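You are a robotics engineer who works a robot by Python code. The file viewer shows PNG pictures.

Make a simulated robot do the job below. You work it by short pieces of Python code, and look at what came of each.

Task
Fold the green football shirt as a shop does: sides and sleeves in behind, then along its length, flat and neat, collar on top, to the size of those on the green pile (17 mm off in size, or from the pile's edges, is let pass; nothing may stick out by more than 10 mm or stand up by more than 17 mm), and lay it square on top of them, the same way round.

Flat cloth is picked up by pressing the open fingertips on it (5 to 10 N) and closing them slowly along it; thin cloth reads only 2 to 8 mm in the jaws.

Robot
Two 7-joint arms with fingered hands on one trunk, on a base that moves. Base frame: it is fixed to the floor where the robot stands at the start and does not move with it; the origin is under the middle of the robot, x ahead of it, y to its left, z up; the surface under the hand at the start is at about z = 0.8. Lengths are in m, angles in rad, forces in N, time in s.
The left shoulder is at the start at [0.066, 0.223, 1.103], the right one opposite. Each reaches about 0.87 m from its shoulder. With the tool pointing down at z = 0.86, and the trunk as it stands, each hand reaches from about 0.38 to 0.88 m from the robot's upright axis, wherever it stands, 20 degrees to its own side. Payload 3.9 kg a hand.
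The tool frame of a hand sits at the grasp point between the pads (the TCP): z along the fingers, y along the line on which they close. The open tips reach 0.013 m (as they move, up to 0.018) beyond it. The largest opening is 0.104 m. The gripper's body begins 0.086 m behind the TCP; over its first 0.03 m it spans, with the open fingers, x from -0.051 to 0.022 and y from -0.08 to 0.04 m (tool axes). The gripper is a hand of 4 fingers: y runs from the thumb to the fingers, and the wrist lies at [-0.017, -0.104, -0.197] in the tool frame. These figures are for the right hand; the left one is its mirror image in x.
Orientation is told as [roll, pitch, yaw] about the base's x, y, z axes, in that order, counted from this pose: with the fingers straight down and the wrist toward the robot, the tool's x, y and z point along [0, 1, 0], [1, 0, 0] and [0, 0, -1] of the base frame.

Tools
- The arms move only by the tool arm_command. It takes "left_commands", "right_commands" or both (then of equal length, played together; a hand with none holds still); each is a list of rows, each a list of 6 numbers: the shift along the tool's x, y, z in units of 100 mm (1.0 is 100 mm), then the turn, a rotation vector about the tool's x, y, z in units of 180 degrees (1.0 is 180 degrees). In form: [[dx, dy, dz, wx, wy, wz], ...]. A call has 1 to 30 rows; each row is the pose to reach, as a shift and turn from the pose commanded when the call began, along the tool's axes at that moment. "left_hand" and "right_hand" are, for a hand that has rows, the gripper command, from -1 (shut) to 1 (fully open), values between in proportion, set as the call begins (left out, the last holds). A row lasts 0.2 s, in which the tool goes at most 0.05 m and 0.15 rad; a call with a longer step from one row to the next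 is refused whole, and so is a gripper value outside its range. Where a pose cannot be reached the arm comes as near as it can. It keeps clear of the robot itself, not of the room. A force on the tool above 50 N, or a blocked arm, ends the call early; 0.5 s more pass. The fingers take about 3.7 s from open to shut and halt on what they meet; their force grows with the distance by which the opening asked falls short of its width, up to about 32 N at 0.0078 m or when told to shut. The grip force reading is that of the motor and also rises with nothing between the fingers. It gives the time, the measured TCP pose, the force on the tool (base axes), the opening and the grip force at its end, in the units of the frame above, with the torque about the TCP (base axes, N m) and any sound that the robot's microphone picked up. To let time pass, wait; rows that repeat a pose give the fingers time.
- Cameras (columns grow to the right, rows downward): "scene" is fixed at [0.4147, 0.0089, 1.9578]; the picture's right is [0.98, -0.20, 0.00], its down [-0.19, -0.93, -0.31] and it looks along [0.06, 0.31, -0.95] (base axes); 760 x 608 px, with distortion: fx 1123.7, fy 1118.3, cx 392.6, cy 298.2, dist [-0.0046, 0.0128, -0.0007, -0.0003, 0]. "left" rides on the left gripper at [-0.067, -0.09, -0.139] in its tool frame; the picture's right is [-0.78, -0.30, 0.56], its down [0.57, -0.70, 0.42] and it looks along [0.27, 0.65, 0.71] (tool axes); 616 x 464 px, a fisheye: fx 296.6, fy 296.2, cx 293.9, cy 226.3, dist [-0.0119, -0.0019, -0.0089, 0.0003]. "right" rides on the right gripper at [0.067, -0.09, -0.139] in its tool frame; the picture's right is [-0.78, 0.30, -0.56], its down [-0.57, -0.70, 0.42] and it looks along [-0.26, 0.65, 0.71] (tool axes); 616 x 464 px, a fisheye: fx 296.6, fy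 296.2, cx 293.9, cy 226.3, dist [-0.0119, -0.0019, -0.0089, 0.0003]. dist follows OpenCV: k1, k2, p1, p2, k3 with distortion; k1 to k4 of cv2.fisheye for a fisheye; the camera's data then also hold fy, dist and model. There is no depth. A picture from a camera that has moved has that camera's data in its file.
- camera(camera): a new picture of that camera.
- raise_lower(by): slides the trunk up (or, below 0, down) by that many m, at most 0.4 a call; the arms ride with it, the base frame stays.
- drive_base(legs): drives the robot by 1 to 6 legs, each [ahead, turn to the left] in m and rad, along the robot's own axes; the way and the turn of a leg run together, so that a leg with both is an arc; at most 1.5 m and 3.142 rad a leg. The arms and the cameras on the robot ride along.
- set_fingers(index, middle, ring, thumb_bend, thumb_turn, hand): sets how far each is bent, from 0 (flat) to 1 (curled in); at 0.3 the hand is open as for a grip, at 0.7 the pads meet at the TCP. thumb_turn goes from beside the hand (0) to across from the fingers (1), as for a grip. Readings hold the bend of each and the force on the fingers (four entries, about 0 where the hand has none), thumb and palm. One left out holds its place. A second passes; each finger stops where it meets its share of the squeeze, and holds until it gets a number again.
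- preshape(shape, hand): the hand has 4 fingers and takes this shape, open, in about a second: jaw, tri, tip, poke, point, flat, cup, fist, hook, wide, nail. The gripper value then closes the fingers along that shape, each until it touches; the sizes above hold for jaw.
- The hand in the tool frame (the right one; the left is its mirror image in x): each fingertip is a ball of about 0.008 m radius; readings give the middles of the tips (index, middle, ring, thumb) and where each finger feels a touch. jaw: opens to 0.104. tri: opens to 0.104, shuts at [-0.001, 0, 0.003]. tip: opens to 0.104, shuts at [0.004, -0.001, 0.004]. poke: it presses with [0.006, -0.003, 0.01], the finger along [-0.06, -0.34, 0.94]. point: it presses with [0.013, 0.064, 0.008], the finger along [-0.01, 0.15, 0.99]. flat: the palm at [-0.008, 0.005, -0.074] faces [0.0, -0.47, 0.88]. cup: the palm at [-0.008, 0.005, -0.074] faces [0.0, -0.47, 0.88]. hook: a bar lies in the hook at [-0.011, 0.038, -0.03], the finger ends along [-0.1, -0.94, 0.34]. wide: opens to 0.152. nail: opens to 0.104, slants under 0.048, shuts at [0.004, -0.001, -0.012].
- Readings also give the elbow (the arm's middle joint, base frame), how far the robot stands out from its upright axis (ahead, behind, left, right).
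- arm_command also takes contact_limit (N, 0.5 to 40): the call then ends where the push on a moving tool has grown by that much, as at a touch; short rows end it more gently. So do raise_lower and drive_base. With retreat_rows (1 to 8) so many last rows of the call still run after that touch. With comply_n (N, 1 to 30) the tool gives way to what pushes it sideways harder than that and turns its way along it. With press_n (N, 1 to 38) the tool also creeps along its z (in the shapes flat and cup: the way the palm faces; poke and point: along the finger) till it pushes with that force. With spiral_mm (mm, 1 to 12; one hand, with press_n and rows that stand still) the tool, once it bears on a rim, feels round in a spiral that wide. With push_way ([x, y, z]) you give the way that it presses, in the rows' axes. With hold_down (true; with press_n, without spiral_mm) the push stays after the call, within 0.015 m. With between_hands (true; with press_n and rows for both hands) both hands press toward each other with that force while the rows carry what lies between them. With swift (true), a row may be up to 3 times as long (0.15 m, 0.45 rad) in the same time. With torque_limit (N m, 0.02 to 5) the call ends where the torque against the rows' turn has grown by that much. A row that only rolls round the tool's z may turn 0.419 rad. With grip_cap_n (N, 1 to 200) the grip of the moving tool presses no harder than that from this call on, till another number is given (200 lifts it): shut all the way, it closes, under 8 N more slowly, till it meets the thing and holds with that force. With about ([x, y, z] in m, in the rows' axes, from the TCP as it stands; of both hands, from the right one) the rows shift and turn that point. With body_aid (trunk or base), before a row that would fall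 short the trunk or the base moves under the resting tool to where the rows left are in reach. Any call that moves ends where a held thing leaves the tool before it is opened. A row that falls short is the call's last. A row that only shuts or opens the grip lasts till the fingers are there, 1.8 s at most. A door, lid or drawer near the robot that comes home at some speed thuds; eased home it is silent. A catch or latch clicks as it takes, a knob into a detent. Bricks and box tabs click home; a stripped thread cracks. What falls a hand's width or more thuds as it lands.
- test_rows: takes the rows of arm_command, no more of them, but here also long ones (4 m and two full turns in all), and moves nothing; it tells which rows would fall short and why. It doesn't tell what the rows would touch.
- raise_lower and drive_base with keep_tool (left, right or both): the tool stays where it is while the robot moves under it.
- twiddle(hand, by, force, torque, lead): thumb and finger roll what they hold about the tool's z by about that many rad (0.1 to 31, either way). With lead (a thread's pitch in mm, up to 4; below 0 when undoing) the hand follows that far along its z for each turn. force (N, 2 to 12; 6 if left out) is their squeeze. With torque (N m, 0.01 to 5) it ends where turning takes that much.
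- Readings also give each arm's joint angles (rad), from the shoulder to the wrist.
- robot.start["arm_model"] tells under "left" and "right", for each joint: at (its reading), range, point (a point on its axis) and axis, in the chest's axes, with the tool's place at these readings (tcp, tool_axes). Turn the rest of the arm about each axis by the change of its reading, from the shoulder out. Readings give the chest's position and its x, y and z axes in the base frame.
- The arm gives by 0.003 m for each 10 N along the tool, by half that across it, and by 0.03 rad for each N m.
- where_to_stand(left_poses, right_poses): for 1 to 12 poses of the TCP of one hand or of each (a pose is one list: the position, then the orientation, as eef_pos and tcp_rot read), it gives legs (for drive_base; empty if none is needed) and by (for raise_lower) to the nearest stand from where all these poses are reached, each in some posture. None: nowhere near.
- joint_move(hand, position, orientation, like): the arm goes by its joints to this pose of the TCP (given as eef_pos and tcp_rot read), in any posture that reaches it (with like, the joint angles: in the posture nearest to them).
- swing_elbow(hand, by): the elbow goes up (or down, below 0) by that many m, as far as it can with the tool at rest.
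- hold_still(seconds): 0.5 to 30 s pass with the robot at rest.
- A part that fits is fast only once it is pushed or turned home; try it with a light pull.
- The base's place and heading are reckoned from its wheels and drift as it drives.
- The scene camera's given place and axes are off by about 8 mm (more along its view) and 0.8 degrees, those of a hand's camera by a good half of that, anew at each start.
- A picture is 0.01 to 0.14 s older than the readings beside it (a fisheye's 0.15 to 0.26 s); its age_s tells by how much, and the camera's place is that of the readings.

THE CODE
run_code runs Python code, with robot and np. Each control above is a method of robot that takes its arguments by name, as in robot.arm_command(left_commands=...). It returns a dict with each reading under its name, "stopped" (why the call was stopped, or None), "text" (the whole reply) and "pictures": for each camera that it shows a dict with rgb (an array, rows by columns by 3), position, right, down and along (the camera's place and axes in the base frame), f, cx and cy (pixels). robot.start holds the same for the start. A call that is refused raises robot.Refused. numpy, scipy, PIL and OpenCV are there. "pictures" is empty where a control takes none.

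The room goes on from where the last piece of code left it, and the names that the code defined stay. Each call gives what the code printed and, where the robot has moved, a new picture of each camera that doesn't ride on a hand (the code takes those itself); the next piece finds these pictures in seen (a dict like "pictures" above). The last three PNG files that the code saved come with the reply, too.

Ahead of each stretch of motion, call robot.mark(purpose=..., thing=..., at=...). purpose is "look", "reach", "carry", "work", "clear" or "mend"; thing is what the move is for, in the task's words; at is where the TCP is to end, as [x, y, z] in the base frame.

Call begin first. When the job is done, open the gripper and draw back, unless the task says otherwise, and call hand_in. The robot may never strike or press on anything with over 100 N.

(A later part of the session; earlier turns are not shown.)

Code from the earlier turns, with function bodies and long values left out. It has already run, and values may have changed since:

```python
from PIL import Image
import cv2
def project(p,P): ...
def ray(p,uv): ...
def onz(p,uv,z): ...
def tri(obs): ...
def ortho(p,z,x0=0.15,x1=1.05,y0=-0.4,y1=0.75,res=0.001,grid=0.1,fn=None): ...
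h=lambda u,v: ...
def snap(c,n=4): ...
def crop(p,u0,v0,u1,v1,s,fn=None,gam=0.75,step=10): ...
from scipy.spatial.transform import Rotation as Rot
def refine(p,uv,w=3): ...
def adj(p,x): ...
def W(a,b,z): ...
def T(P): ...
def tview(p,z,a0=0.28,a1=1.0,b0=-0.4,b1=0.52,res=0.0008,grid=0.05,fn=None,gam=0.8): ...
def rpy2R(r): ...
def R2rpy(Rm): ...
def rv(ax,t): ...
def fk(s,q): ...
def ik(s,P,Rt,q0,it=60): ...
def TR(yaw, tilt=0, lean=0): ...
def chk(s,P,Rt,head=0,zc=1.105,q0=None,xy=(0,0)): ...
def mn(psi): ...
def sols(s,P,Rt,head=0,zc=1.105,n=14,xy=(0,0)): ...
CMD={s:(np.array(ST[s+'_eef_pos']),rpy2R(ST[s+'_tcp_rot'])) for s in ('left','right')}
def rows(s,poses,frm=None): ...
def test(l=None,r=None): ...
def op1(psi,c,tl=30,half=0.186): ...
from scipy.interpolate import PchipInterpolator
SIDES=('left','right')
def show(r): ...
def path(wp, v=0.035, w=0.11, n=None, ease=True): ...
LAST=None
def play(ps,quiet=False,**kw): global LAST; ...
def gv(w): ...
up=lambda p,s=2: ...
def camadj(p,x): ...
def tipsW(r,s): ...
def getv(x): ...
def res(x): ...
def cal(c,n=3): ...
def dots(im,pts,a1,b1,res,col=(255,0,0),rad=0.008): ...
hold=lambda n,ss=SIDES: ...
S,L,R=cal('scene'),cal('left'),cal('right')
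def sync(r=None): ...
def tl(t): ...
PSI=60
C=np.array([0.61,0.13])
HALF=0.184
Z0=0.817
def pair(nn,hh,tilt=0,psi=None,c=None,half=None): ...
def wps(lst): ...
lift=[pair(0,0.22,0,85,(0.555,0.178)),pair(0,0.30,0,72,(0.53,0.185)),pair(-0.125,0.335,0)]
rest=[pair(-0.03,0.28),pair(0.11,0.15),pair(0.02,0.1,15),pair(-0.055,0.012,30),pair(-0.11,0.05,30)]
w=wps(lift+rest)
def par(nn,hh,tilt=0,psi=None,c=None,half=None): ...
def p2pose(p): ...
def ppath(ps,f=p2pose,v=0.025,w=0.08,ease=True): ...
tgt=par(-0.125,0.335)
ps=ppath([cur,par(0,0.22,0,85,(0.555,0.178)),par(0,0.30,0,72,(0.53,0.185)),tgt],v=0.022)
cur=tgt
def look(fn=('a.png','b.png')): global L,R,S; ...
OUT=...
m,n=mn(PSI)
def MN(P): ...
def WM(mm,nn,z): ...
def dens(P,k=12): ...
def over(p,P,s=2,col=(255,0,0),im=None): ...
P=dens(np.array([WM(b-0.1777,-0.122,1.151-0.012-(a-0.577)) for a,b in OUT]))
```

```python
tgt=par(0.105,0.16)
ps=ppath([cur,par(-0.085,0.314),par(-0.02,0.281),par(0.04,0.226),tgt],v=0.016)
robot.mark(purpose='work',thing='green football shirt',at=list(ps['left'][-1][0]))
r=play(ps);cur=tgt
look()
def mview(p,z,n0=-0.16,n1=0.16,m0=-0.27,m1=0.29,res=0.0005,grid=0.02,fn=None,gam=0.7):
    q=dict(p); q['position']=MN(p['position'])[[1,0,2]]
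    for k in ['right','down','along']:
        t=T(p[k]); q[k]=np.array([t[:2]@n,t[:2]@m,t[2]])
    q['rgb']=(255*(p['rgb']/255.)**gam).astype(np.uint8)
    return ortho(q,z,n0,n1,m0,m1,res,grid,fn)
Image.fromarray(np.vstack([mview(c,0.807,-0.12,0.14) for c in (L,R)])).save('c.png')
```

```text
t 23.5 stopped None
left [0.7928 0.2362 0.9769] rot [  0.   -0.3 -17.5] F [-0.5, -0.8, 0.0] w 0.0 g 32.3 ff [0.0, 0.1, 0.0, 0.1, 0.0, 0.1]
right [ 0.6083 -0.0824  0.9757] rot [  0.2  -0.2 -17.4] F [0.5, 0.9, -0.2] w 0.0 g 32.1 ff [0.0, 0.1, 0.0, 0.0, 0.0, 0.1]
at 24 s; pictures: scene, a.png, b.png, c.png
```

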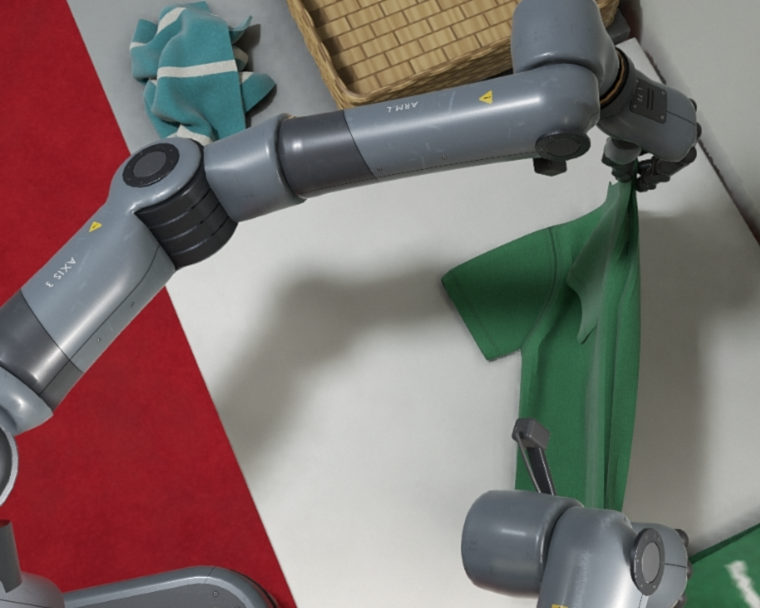

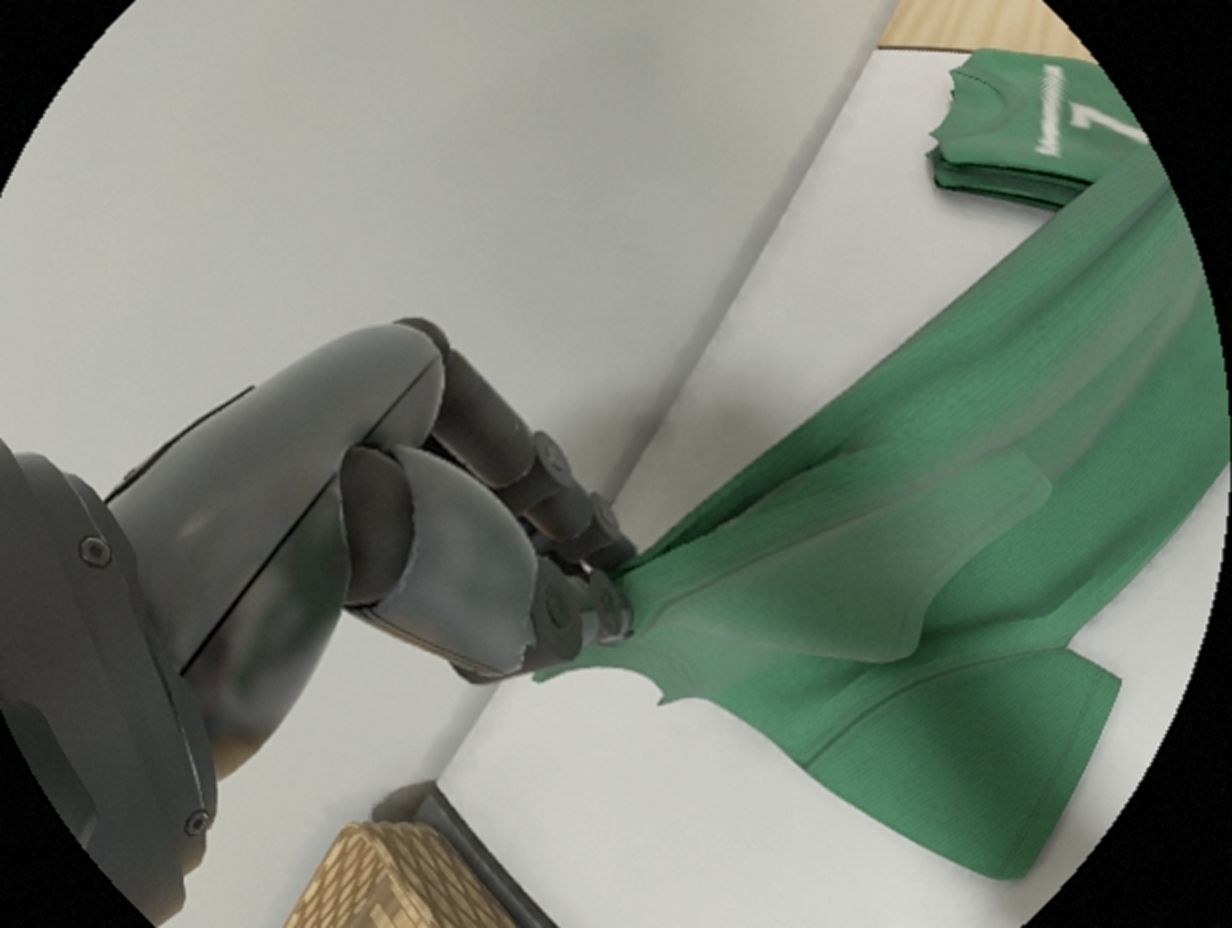

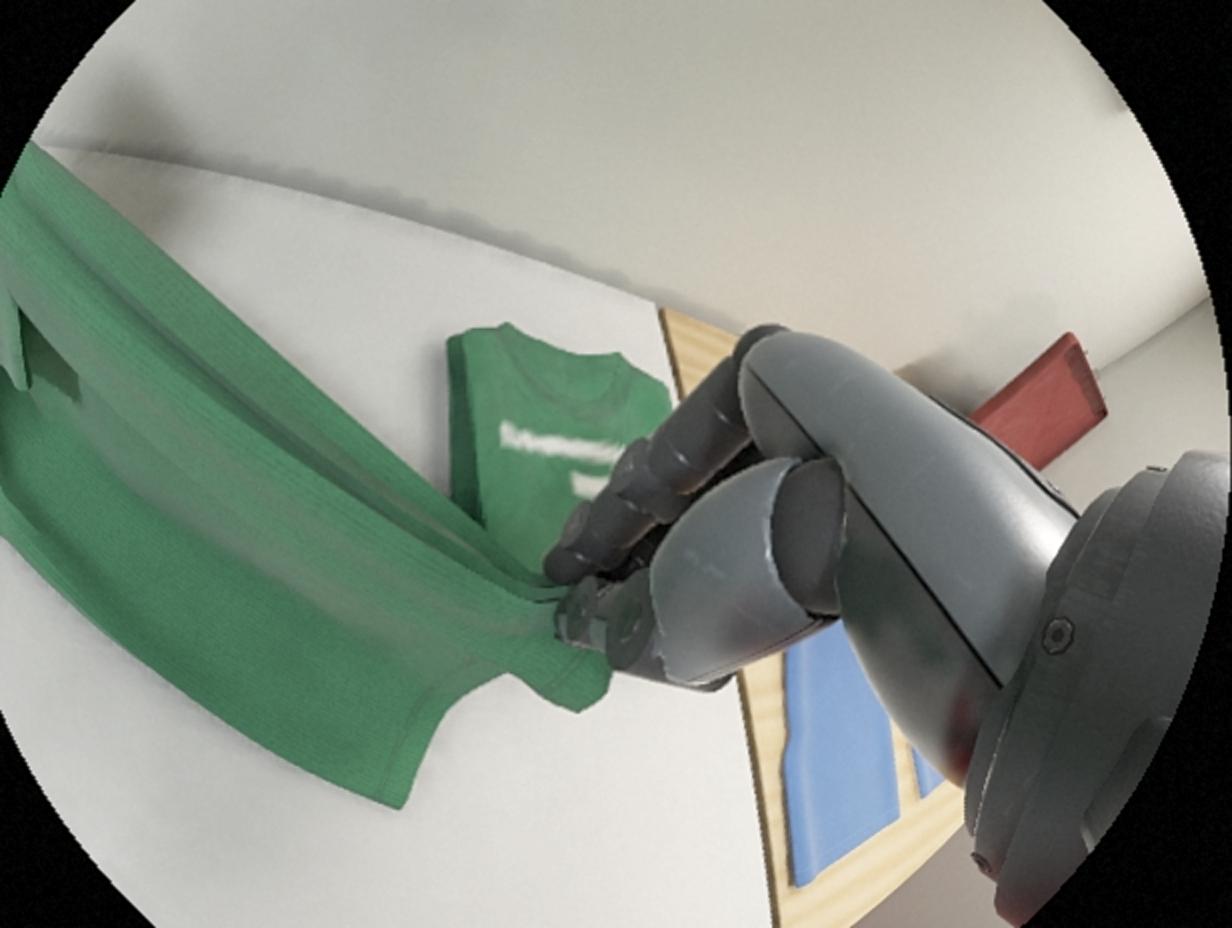

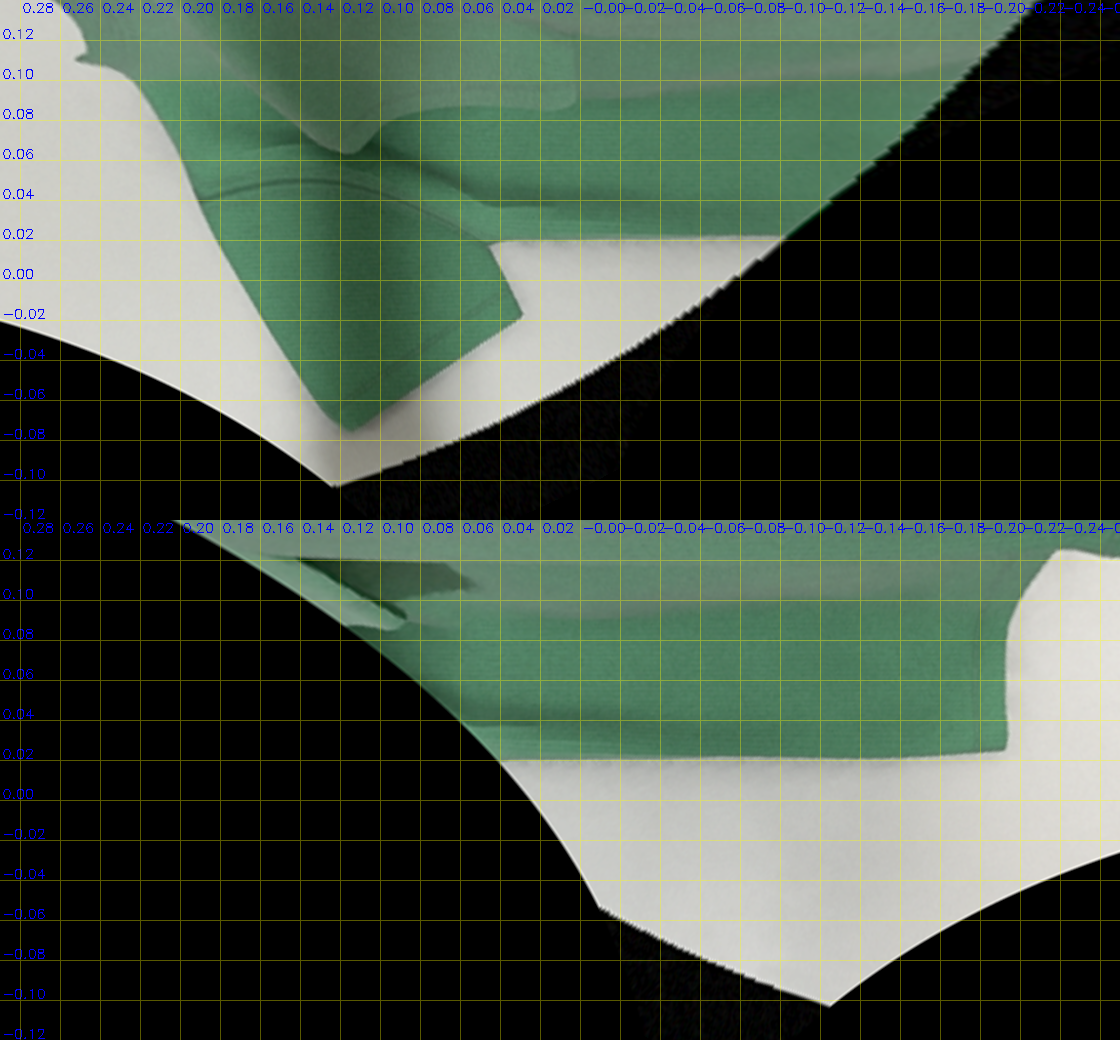

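```python
S3,L3,R3=S,L,R
mview(S,0.807,-0.12,0.2,fn='a.png')
crop(R,0,150,330,420,4,'b.png',gam=0.8,step=20)
crop(L,290,200,590,450,4,'c.png',gam=0.6,step=20)
print(MN(R['position']),MN(L['position']),MN(onz(R,h(402,809),0.807)))
```

```text
[-0.11657943  0.01788593  1.11643359] [0.11586188 0.01741964 1.117108  ] [-0.21342598  0.02626014  0.807     ]
at 24 s; pictures: a.png, b.png, c.png
```

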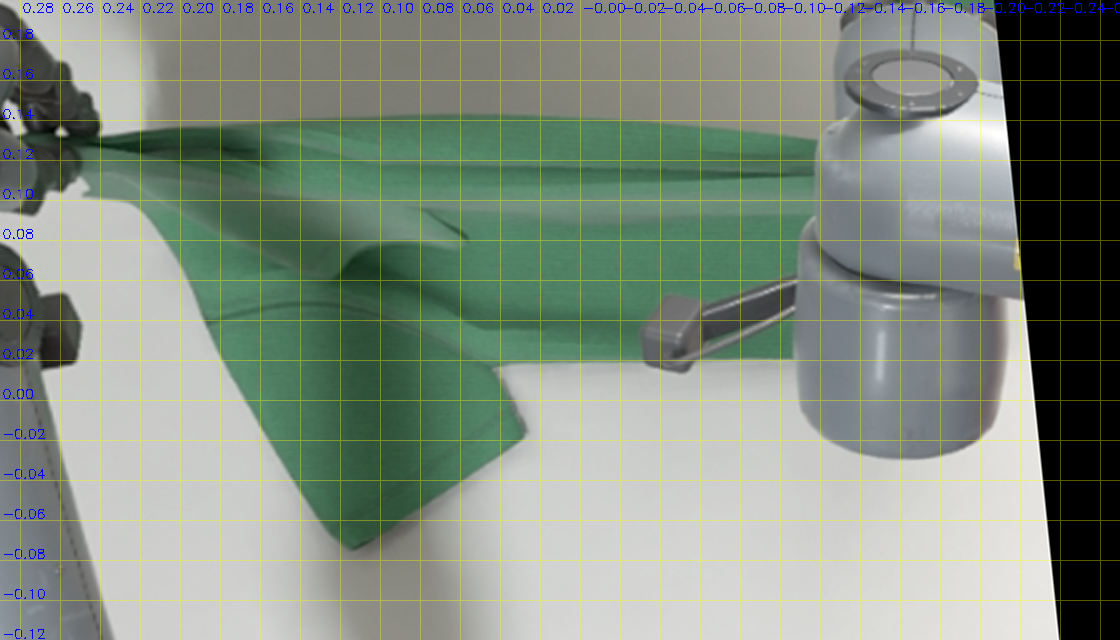

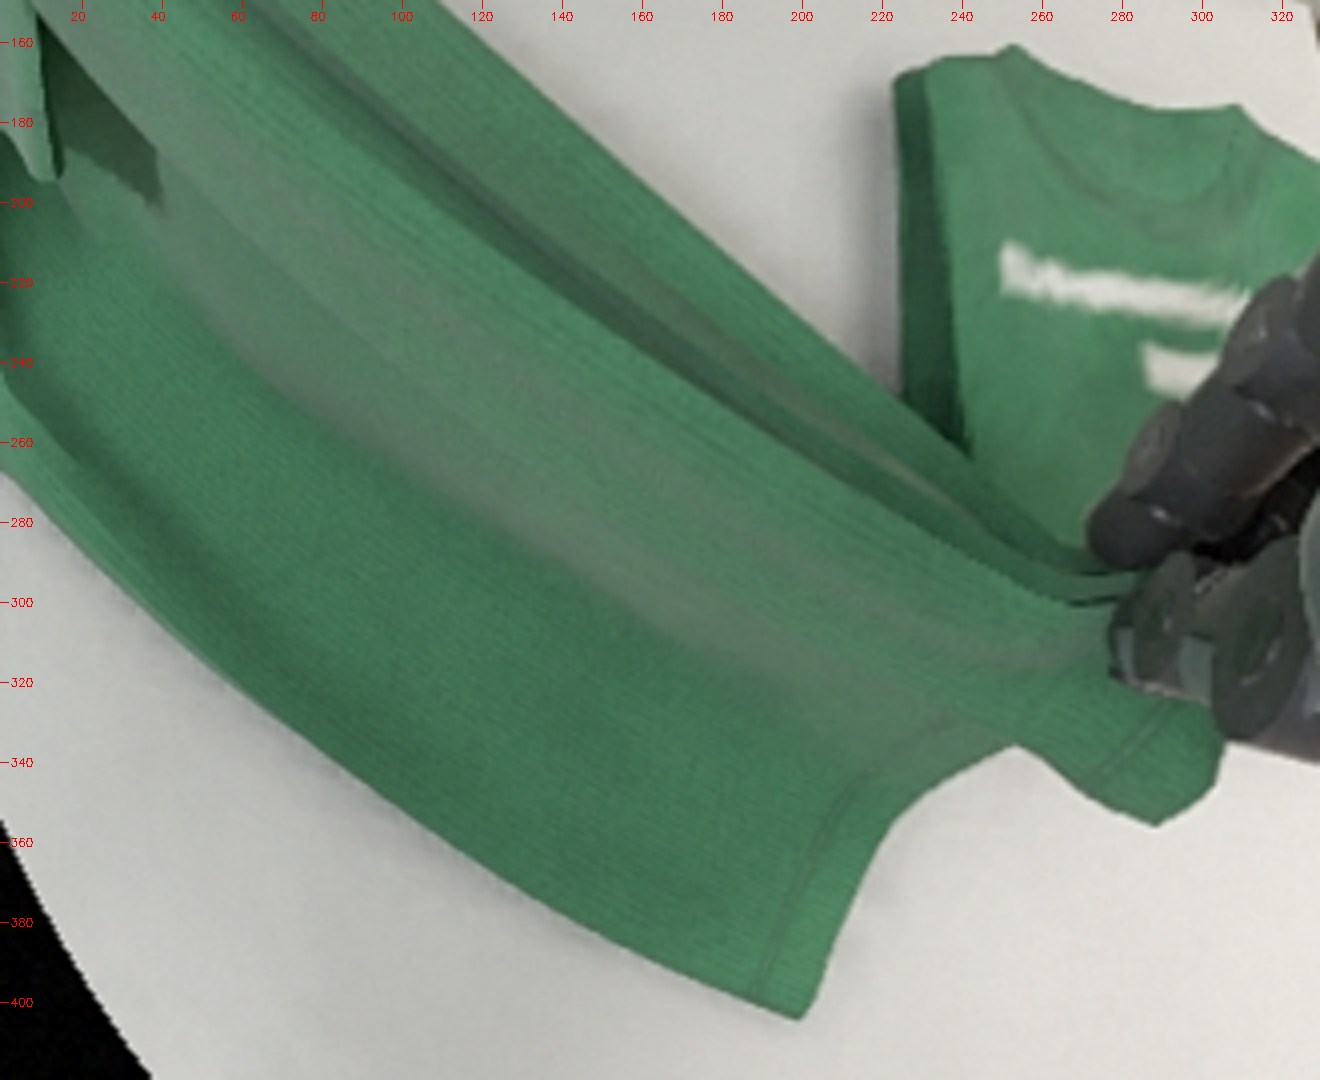

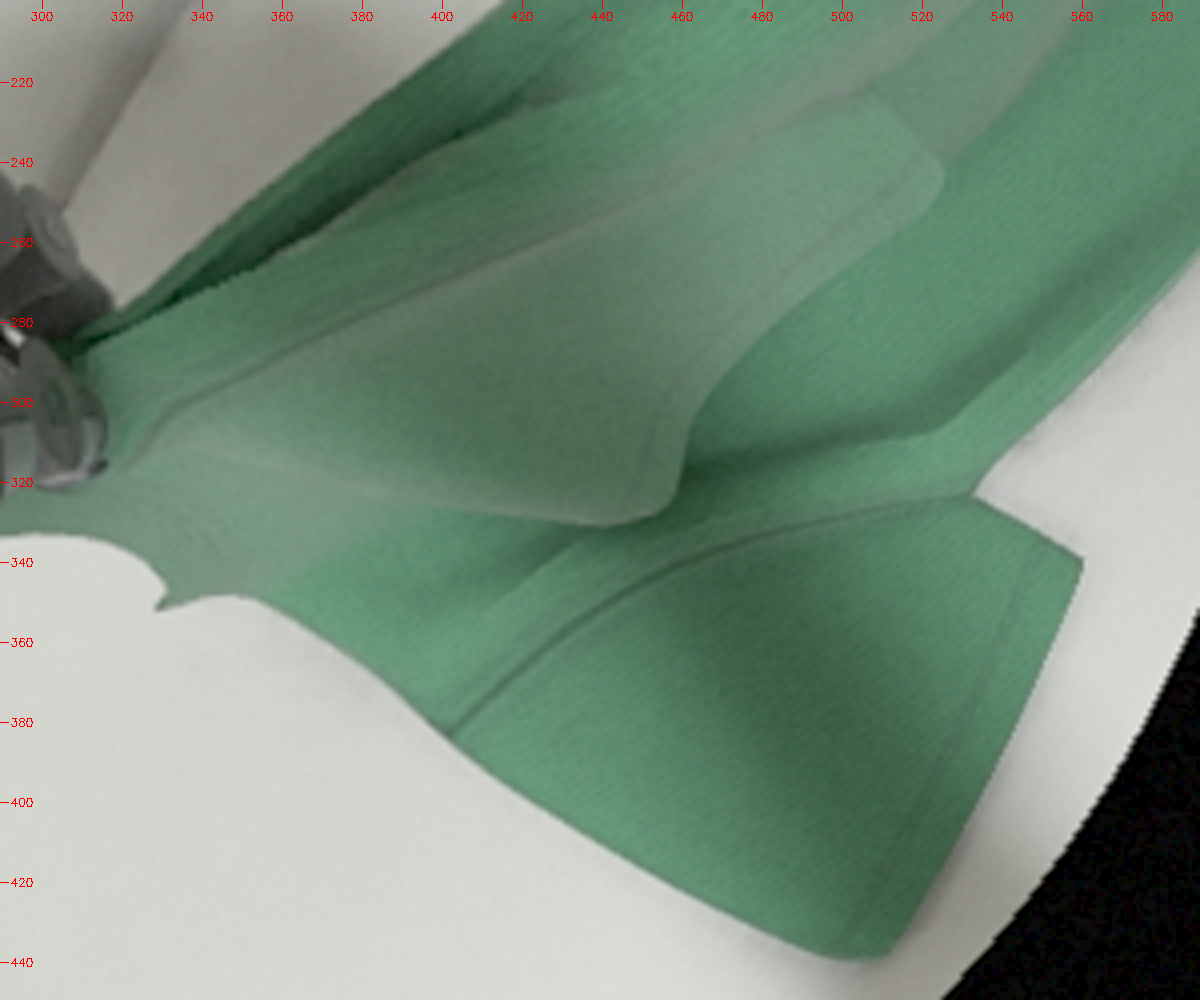

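```python
X,e=tri([(L3,(451,329)),(S3,(568,281))]);print('tip',MN(X).round(3),e)
tgt=par(0.104,0.138,40)
ps=ppath([cur,tgt],v=0.016,w=0.1)
w=wps([p2pose(p) for p in [tgt,par(0.05,0.11,40),par(-0.02,0.07,38),par(-0.058,0.012,30)]]);print(tl(test(w['left'],w['right'])))
robot.mark(purpose='work',thing='green football shirt',at=list(ps['left'][-1][0]))
r=play(ps);cur=tgt
look()
mview(S,0.807,-0.12,0.2,fn='c.png')
```

```text
tip [0.12  0.061 0.822] [np.float64(0.000153203431245047), np.float64(0.0001532034312451967)]
every row is in reach
t 26.3 stopped None
left [0.7918 0.2372 0.9549] rot [ -0.1 -40.1 -17.3] F [-0.4, -1.9, -0.5] w 0.0 g 31.8 ff [0.0, 0.0, 0.0, 0.1, 0.1, 0.0]
right [ 0.6075 -0.0814  0.9534] rot [  0.2 -40.1 -17.6] F [0.5, 1.0, 0.0] w 0.0 g 32.5 ff [0.0, 0.0, 0.0, 0.0, 0.1, 0.1]
at 27 s; pictures: scene, a.png, b.png, c.png
```

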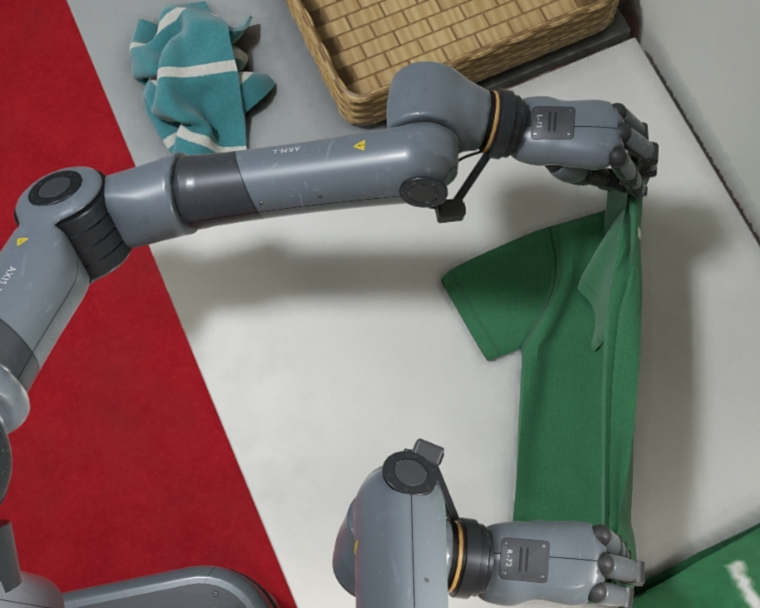

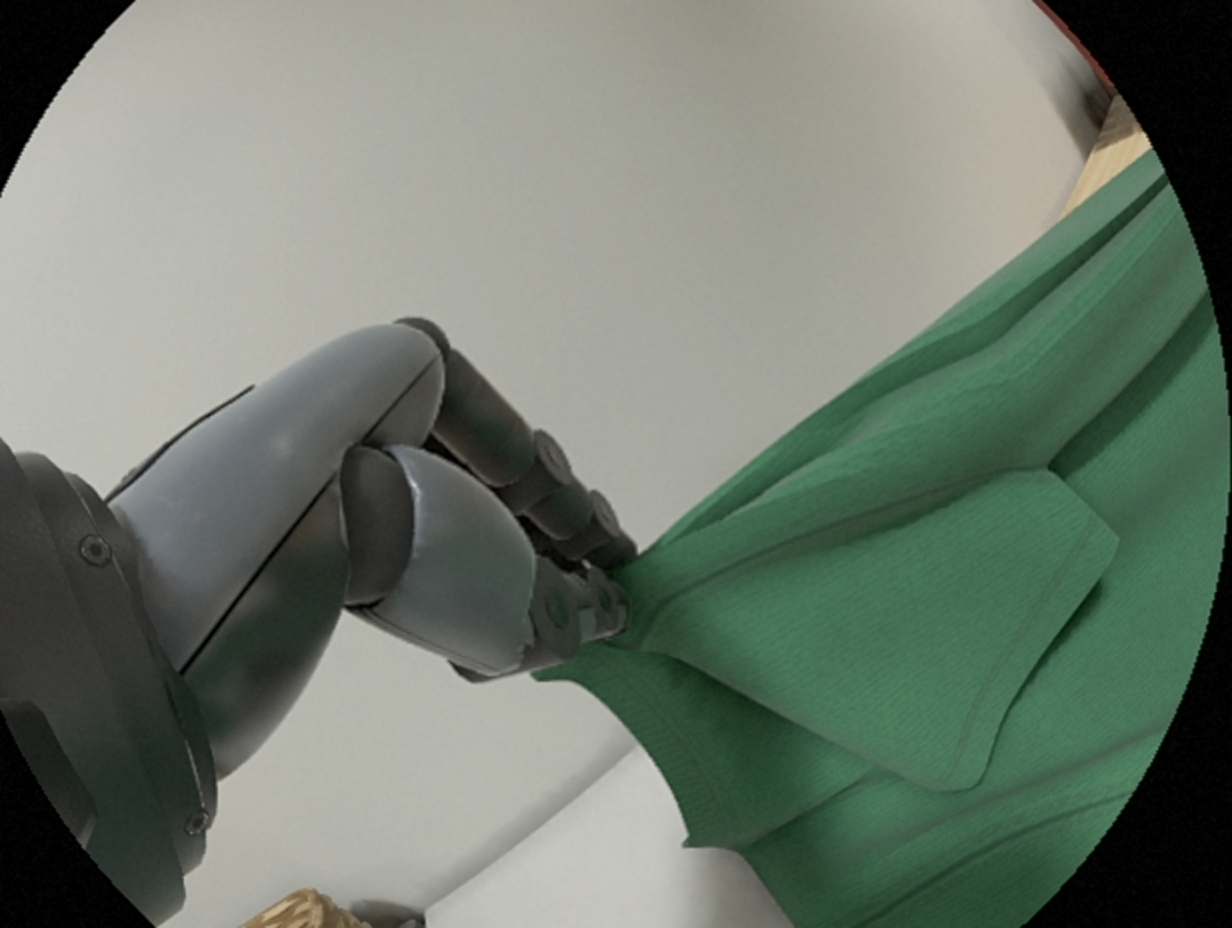

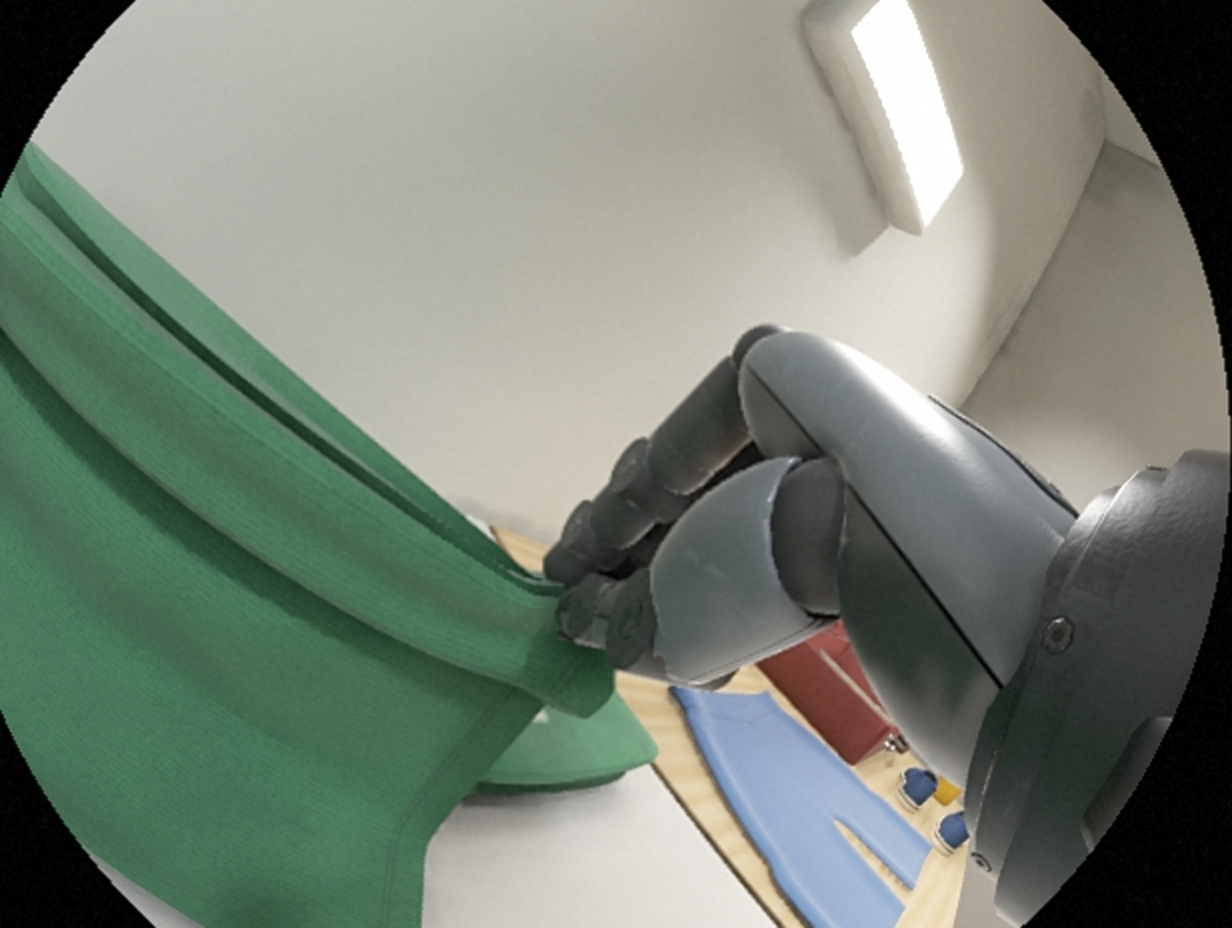

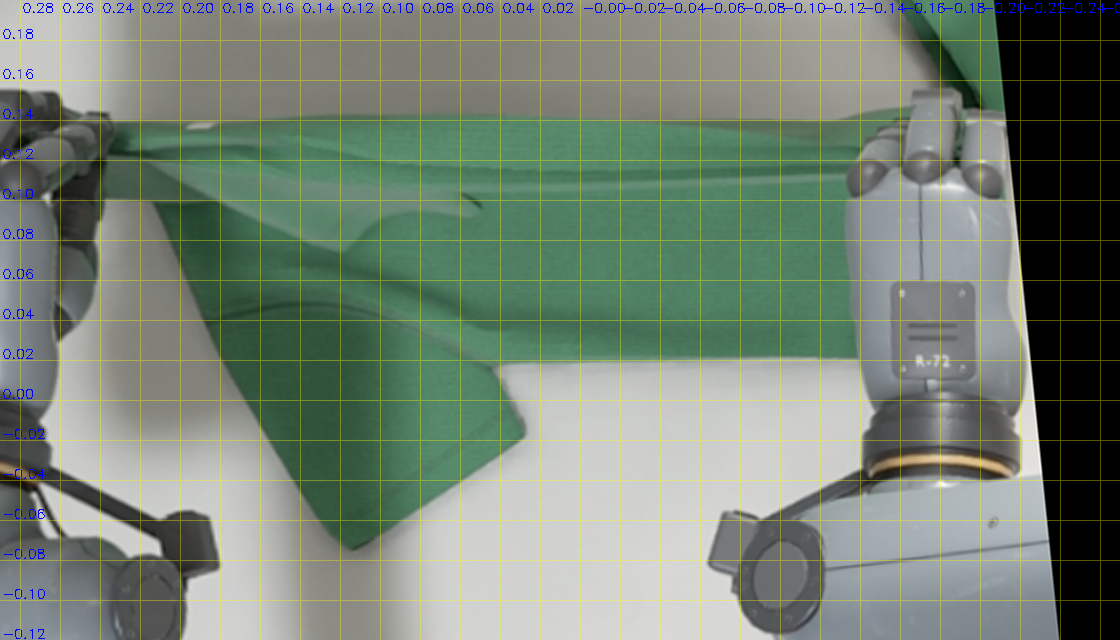

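```python
S4,L4,R4=S,L,R
crop(S,540,180,680,380,6,'a.png',gam=0.6)
crop(L,380,200,590,440,4,'b.png',gam=0.7)
for nme,ul,us in [('tip',(481,394),(578,290)),('low',(559,270),(598,350))]:
    X,e=tri([(L,ul),(S,us)]);print(nme,MN(X).round(3),np.round(e,4))
```

```text
tip [0.118 0.076 0.813] [0.0044 0.0044]
low [0.034 0.09  0.861] [0.0008 0.0008]
at 27 s; pictures: a.png, b.png
```

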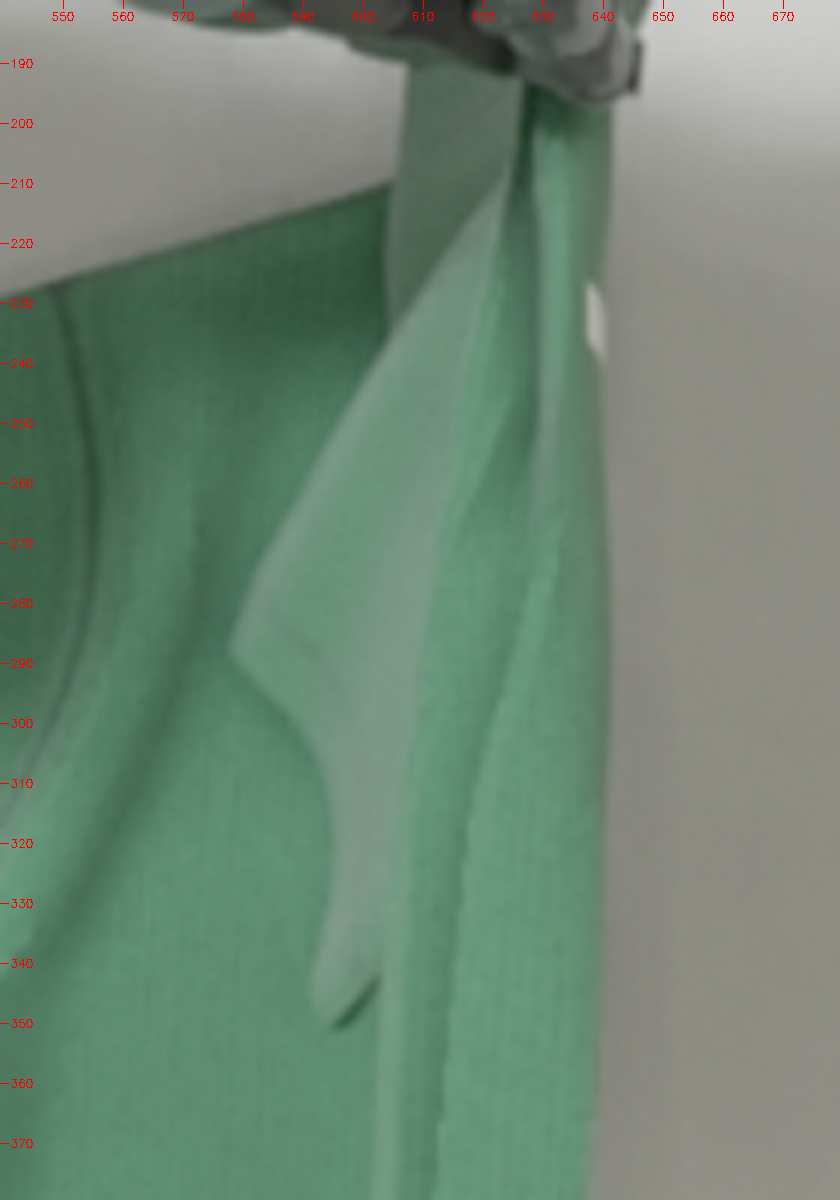

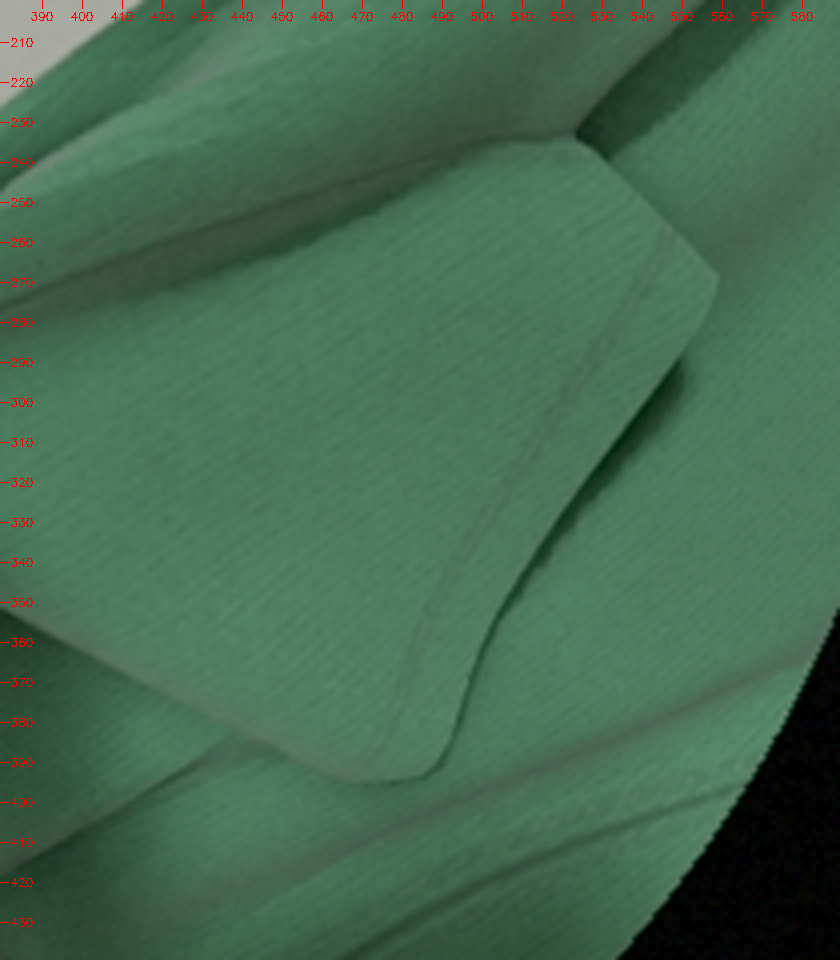

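```python
tgt=par(0.02,0.104,40)
ps=ppath([cur,par(0.088,0.128,40),par(0.055,0.117,40),tgt],v=0.012,w=0.1)
robot.mark(purpose='work',thing='green football shirt',at=list(ps['left'][-1][0]))
r=play(ps);cur=tgt
look()
mview(S,0.807,-0.12,0.2,fn='c.png')
```

```text
t 29.8 stopped None
left [0.7189 0.2782 0.9205] rot [ -0.1 -40.1 -17.4] F [-0.1, -1.9, -0.3] w 0.0 g 32.3 ff [0.0, 0.0, 0.1, 0.0, 0.1, 0.1]
right [ 0.5349 -0.0399  0.919 ] rot [  0.2 -40.  -17.6] F [0.5, 1.2, 0.1] w 0.0 g 31.7 ff [0.0, 0.0, 0.0, 0.0, 0.1, 0.1]
at 32 s; pictures: scene, a.png, b.png, c.png
```

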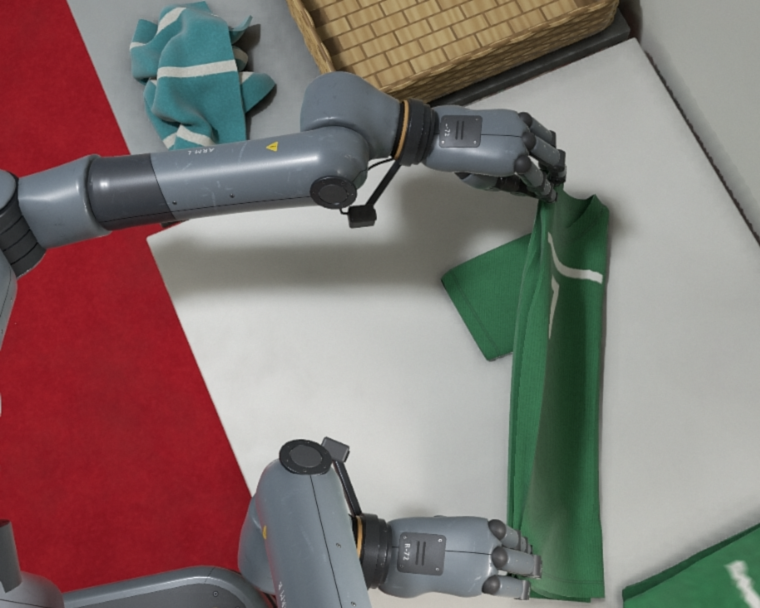

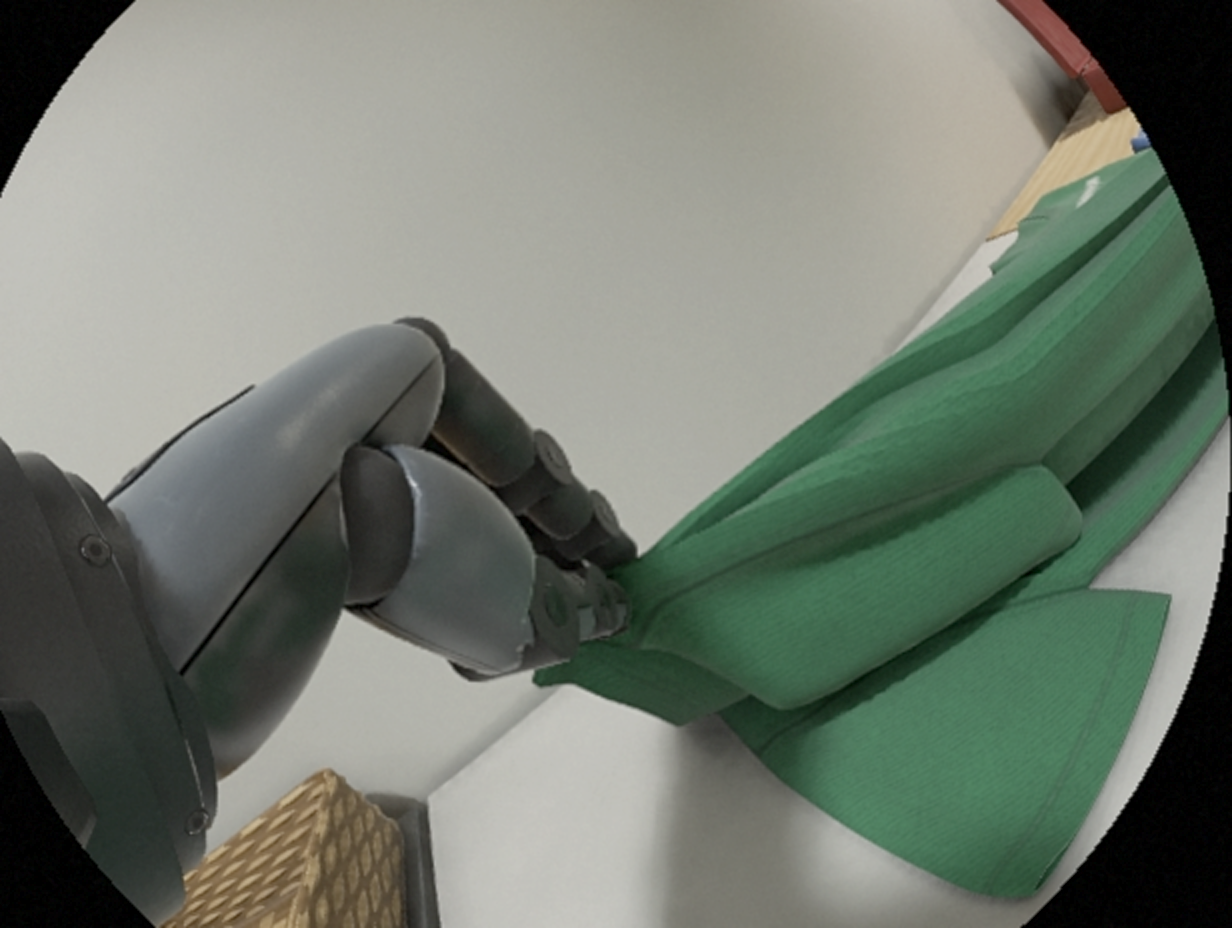

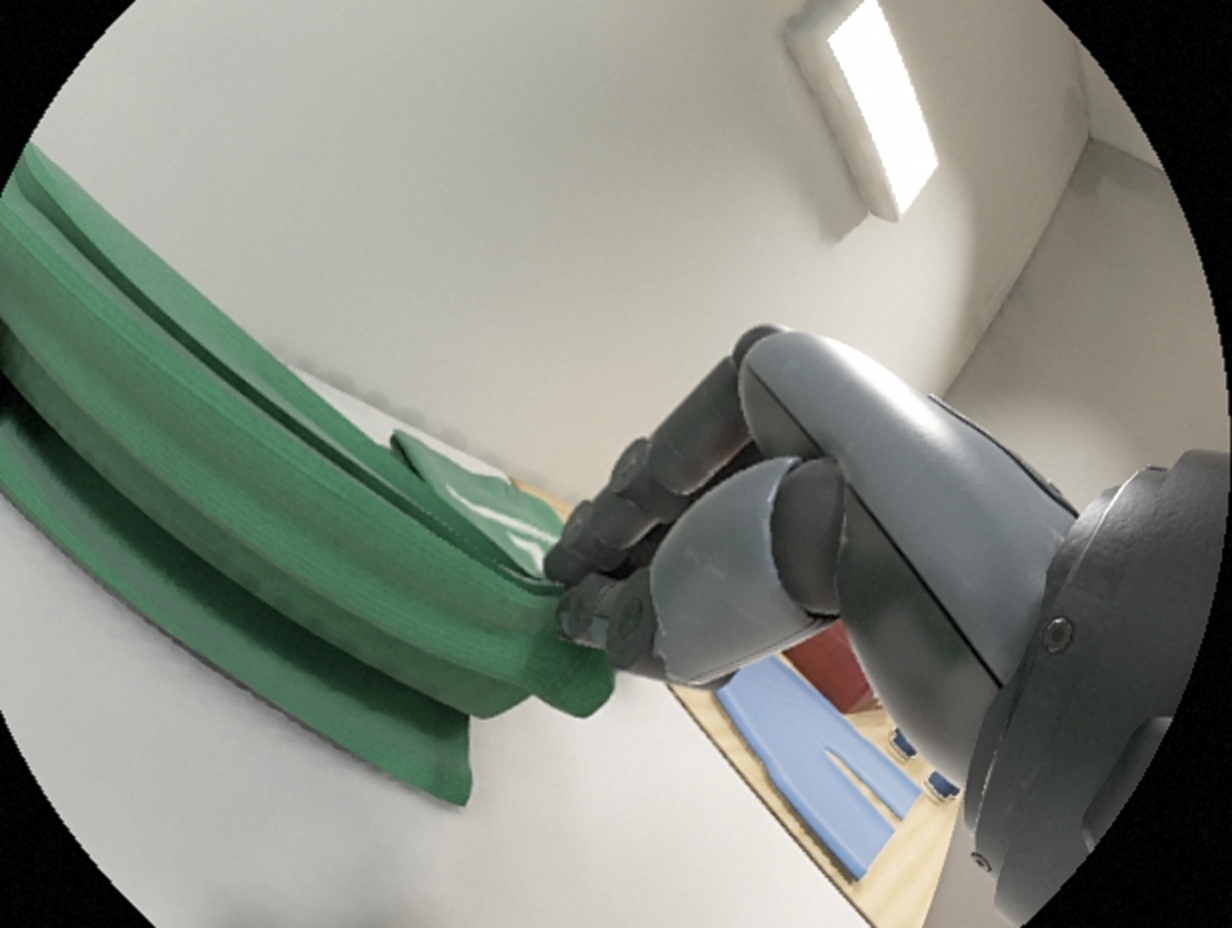

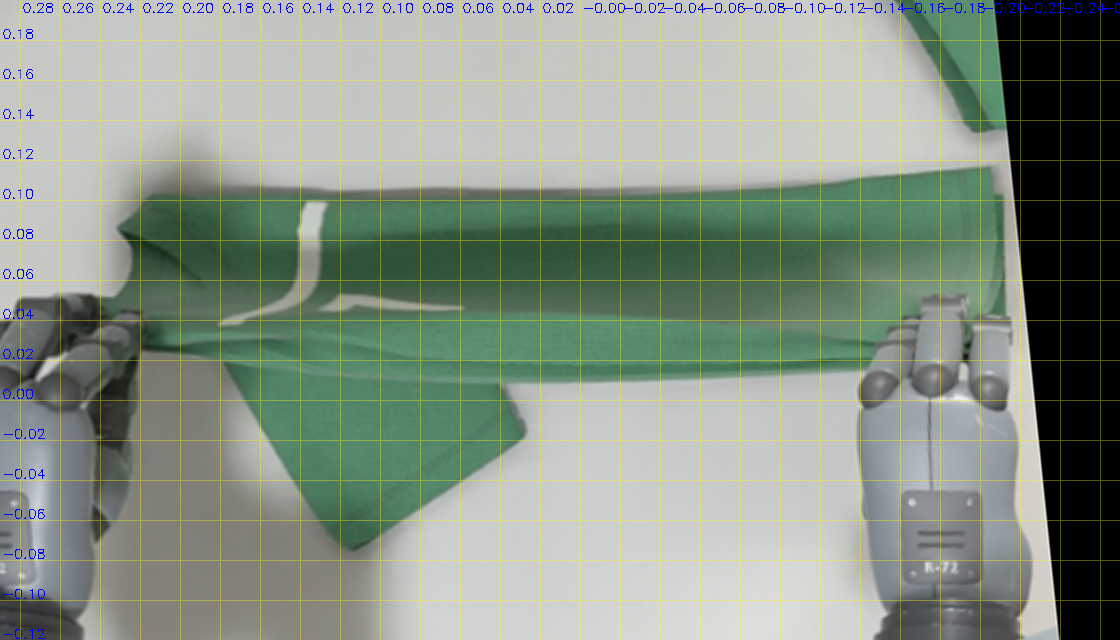

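```python
tgt=par(-0.042,0.06,36)
ps=ppath([cur,par(-0.012,0.094,40),tgt],v=0.012,w=0.1)
robot.mark(purpose='work',thing='green football shirt',at=list(ps['left'][-1][0]))
r=play(ps);cur=tgt
look()
mview(S,0.815,-0.12,0.2,fn='c.png')
```

```text
t 34.0 stopped None
left [0.6656 0.3095 0.8769] rot [ -0.2 -36.3 -17.2] F [-0.1, -1.5, -0.2] w 0.0 g 32.0 ff [0.0, 0.0, 0.0, 0.0, 0.1, 0.1]
right [ 0.4816 -0.0086  0.875 ] rot [  0.4 -36.2 -17.8] F [0.5, 1.1, 0.3] w 0.0 g 32.1 ff [0.0, 0.0, 0.0, 0.0, 0.0, 0.1]
at 35 s; pictures: scene, a.png, b.png, c.png
```

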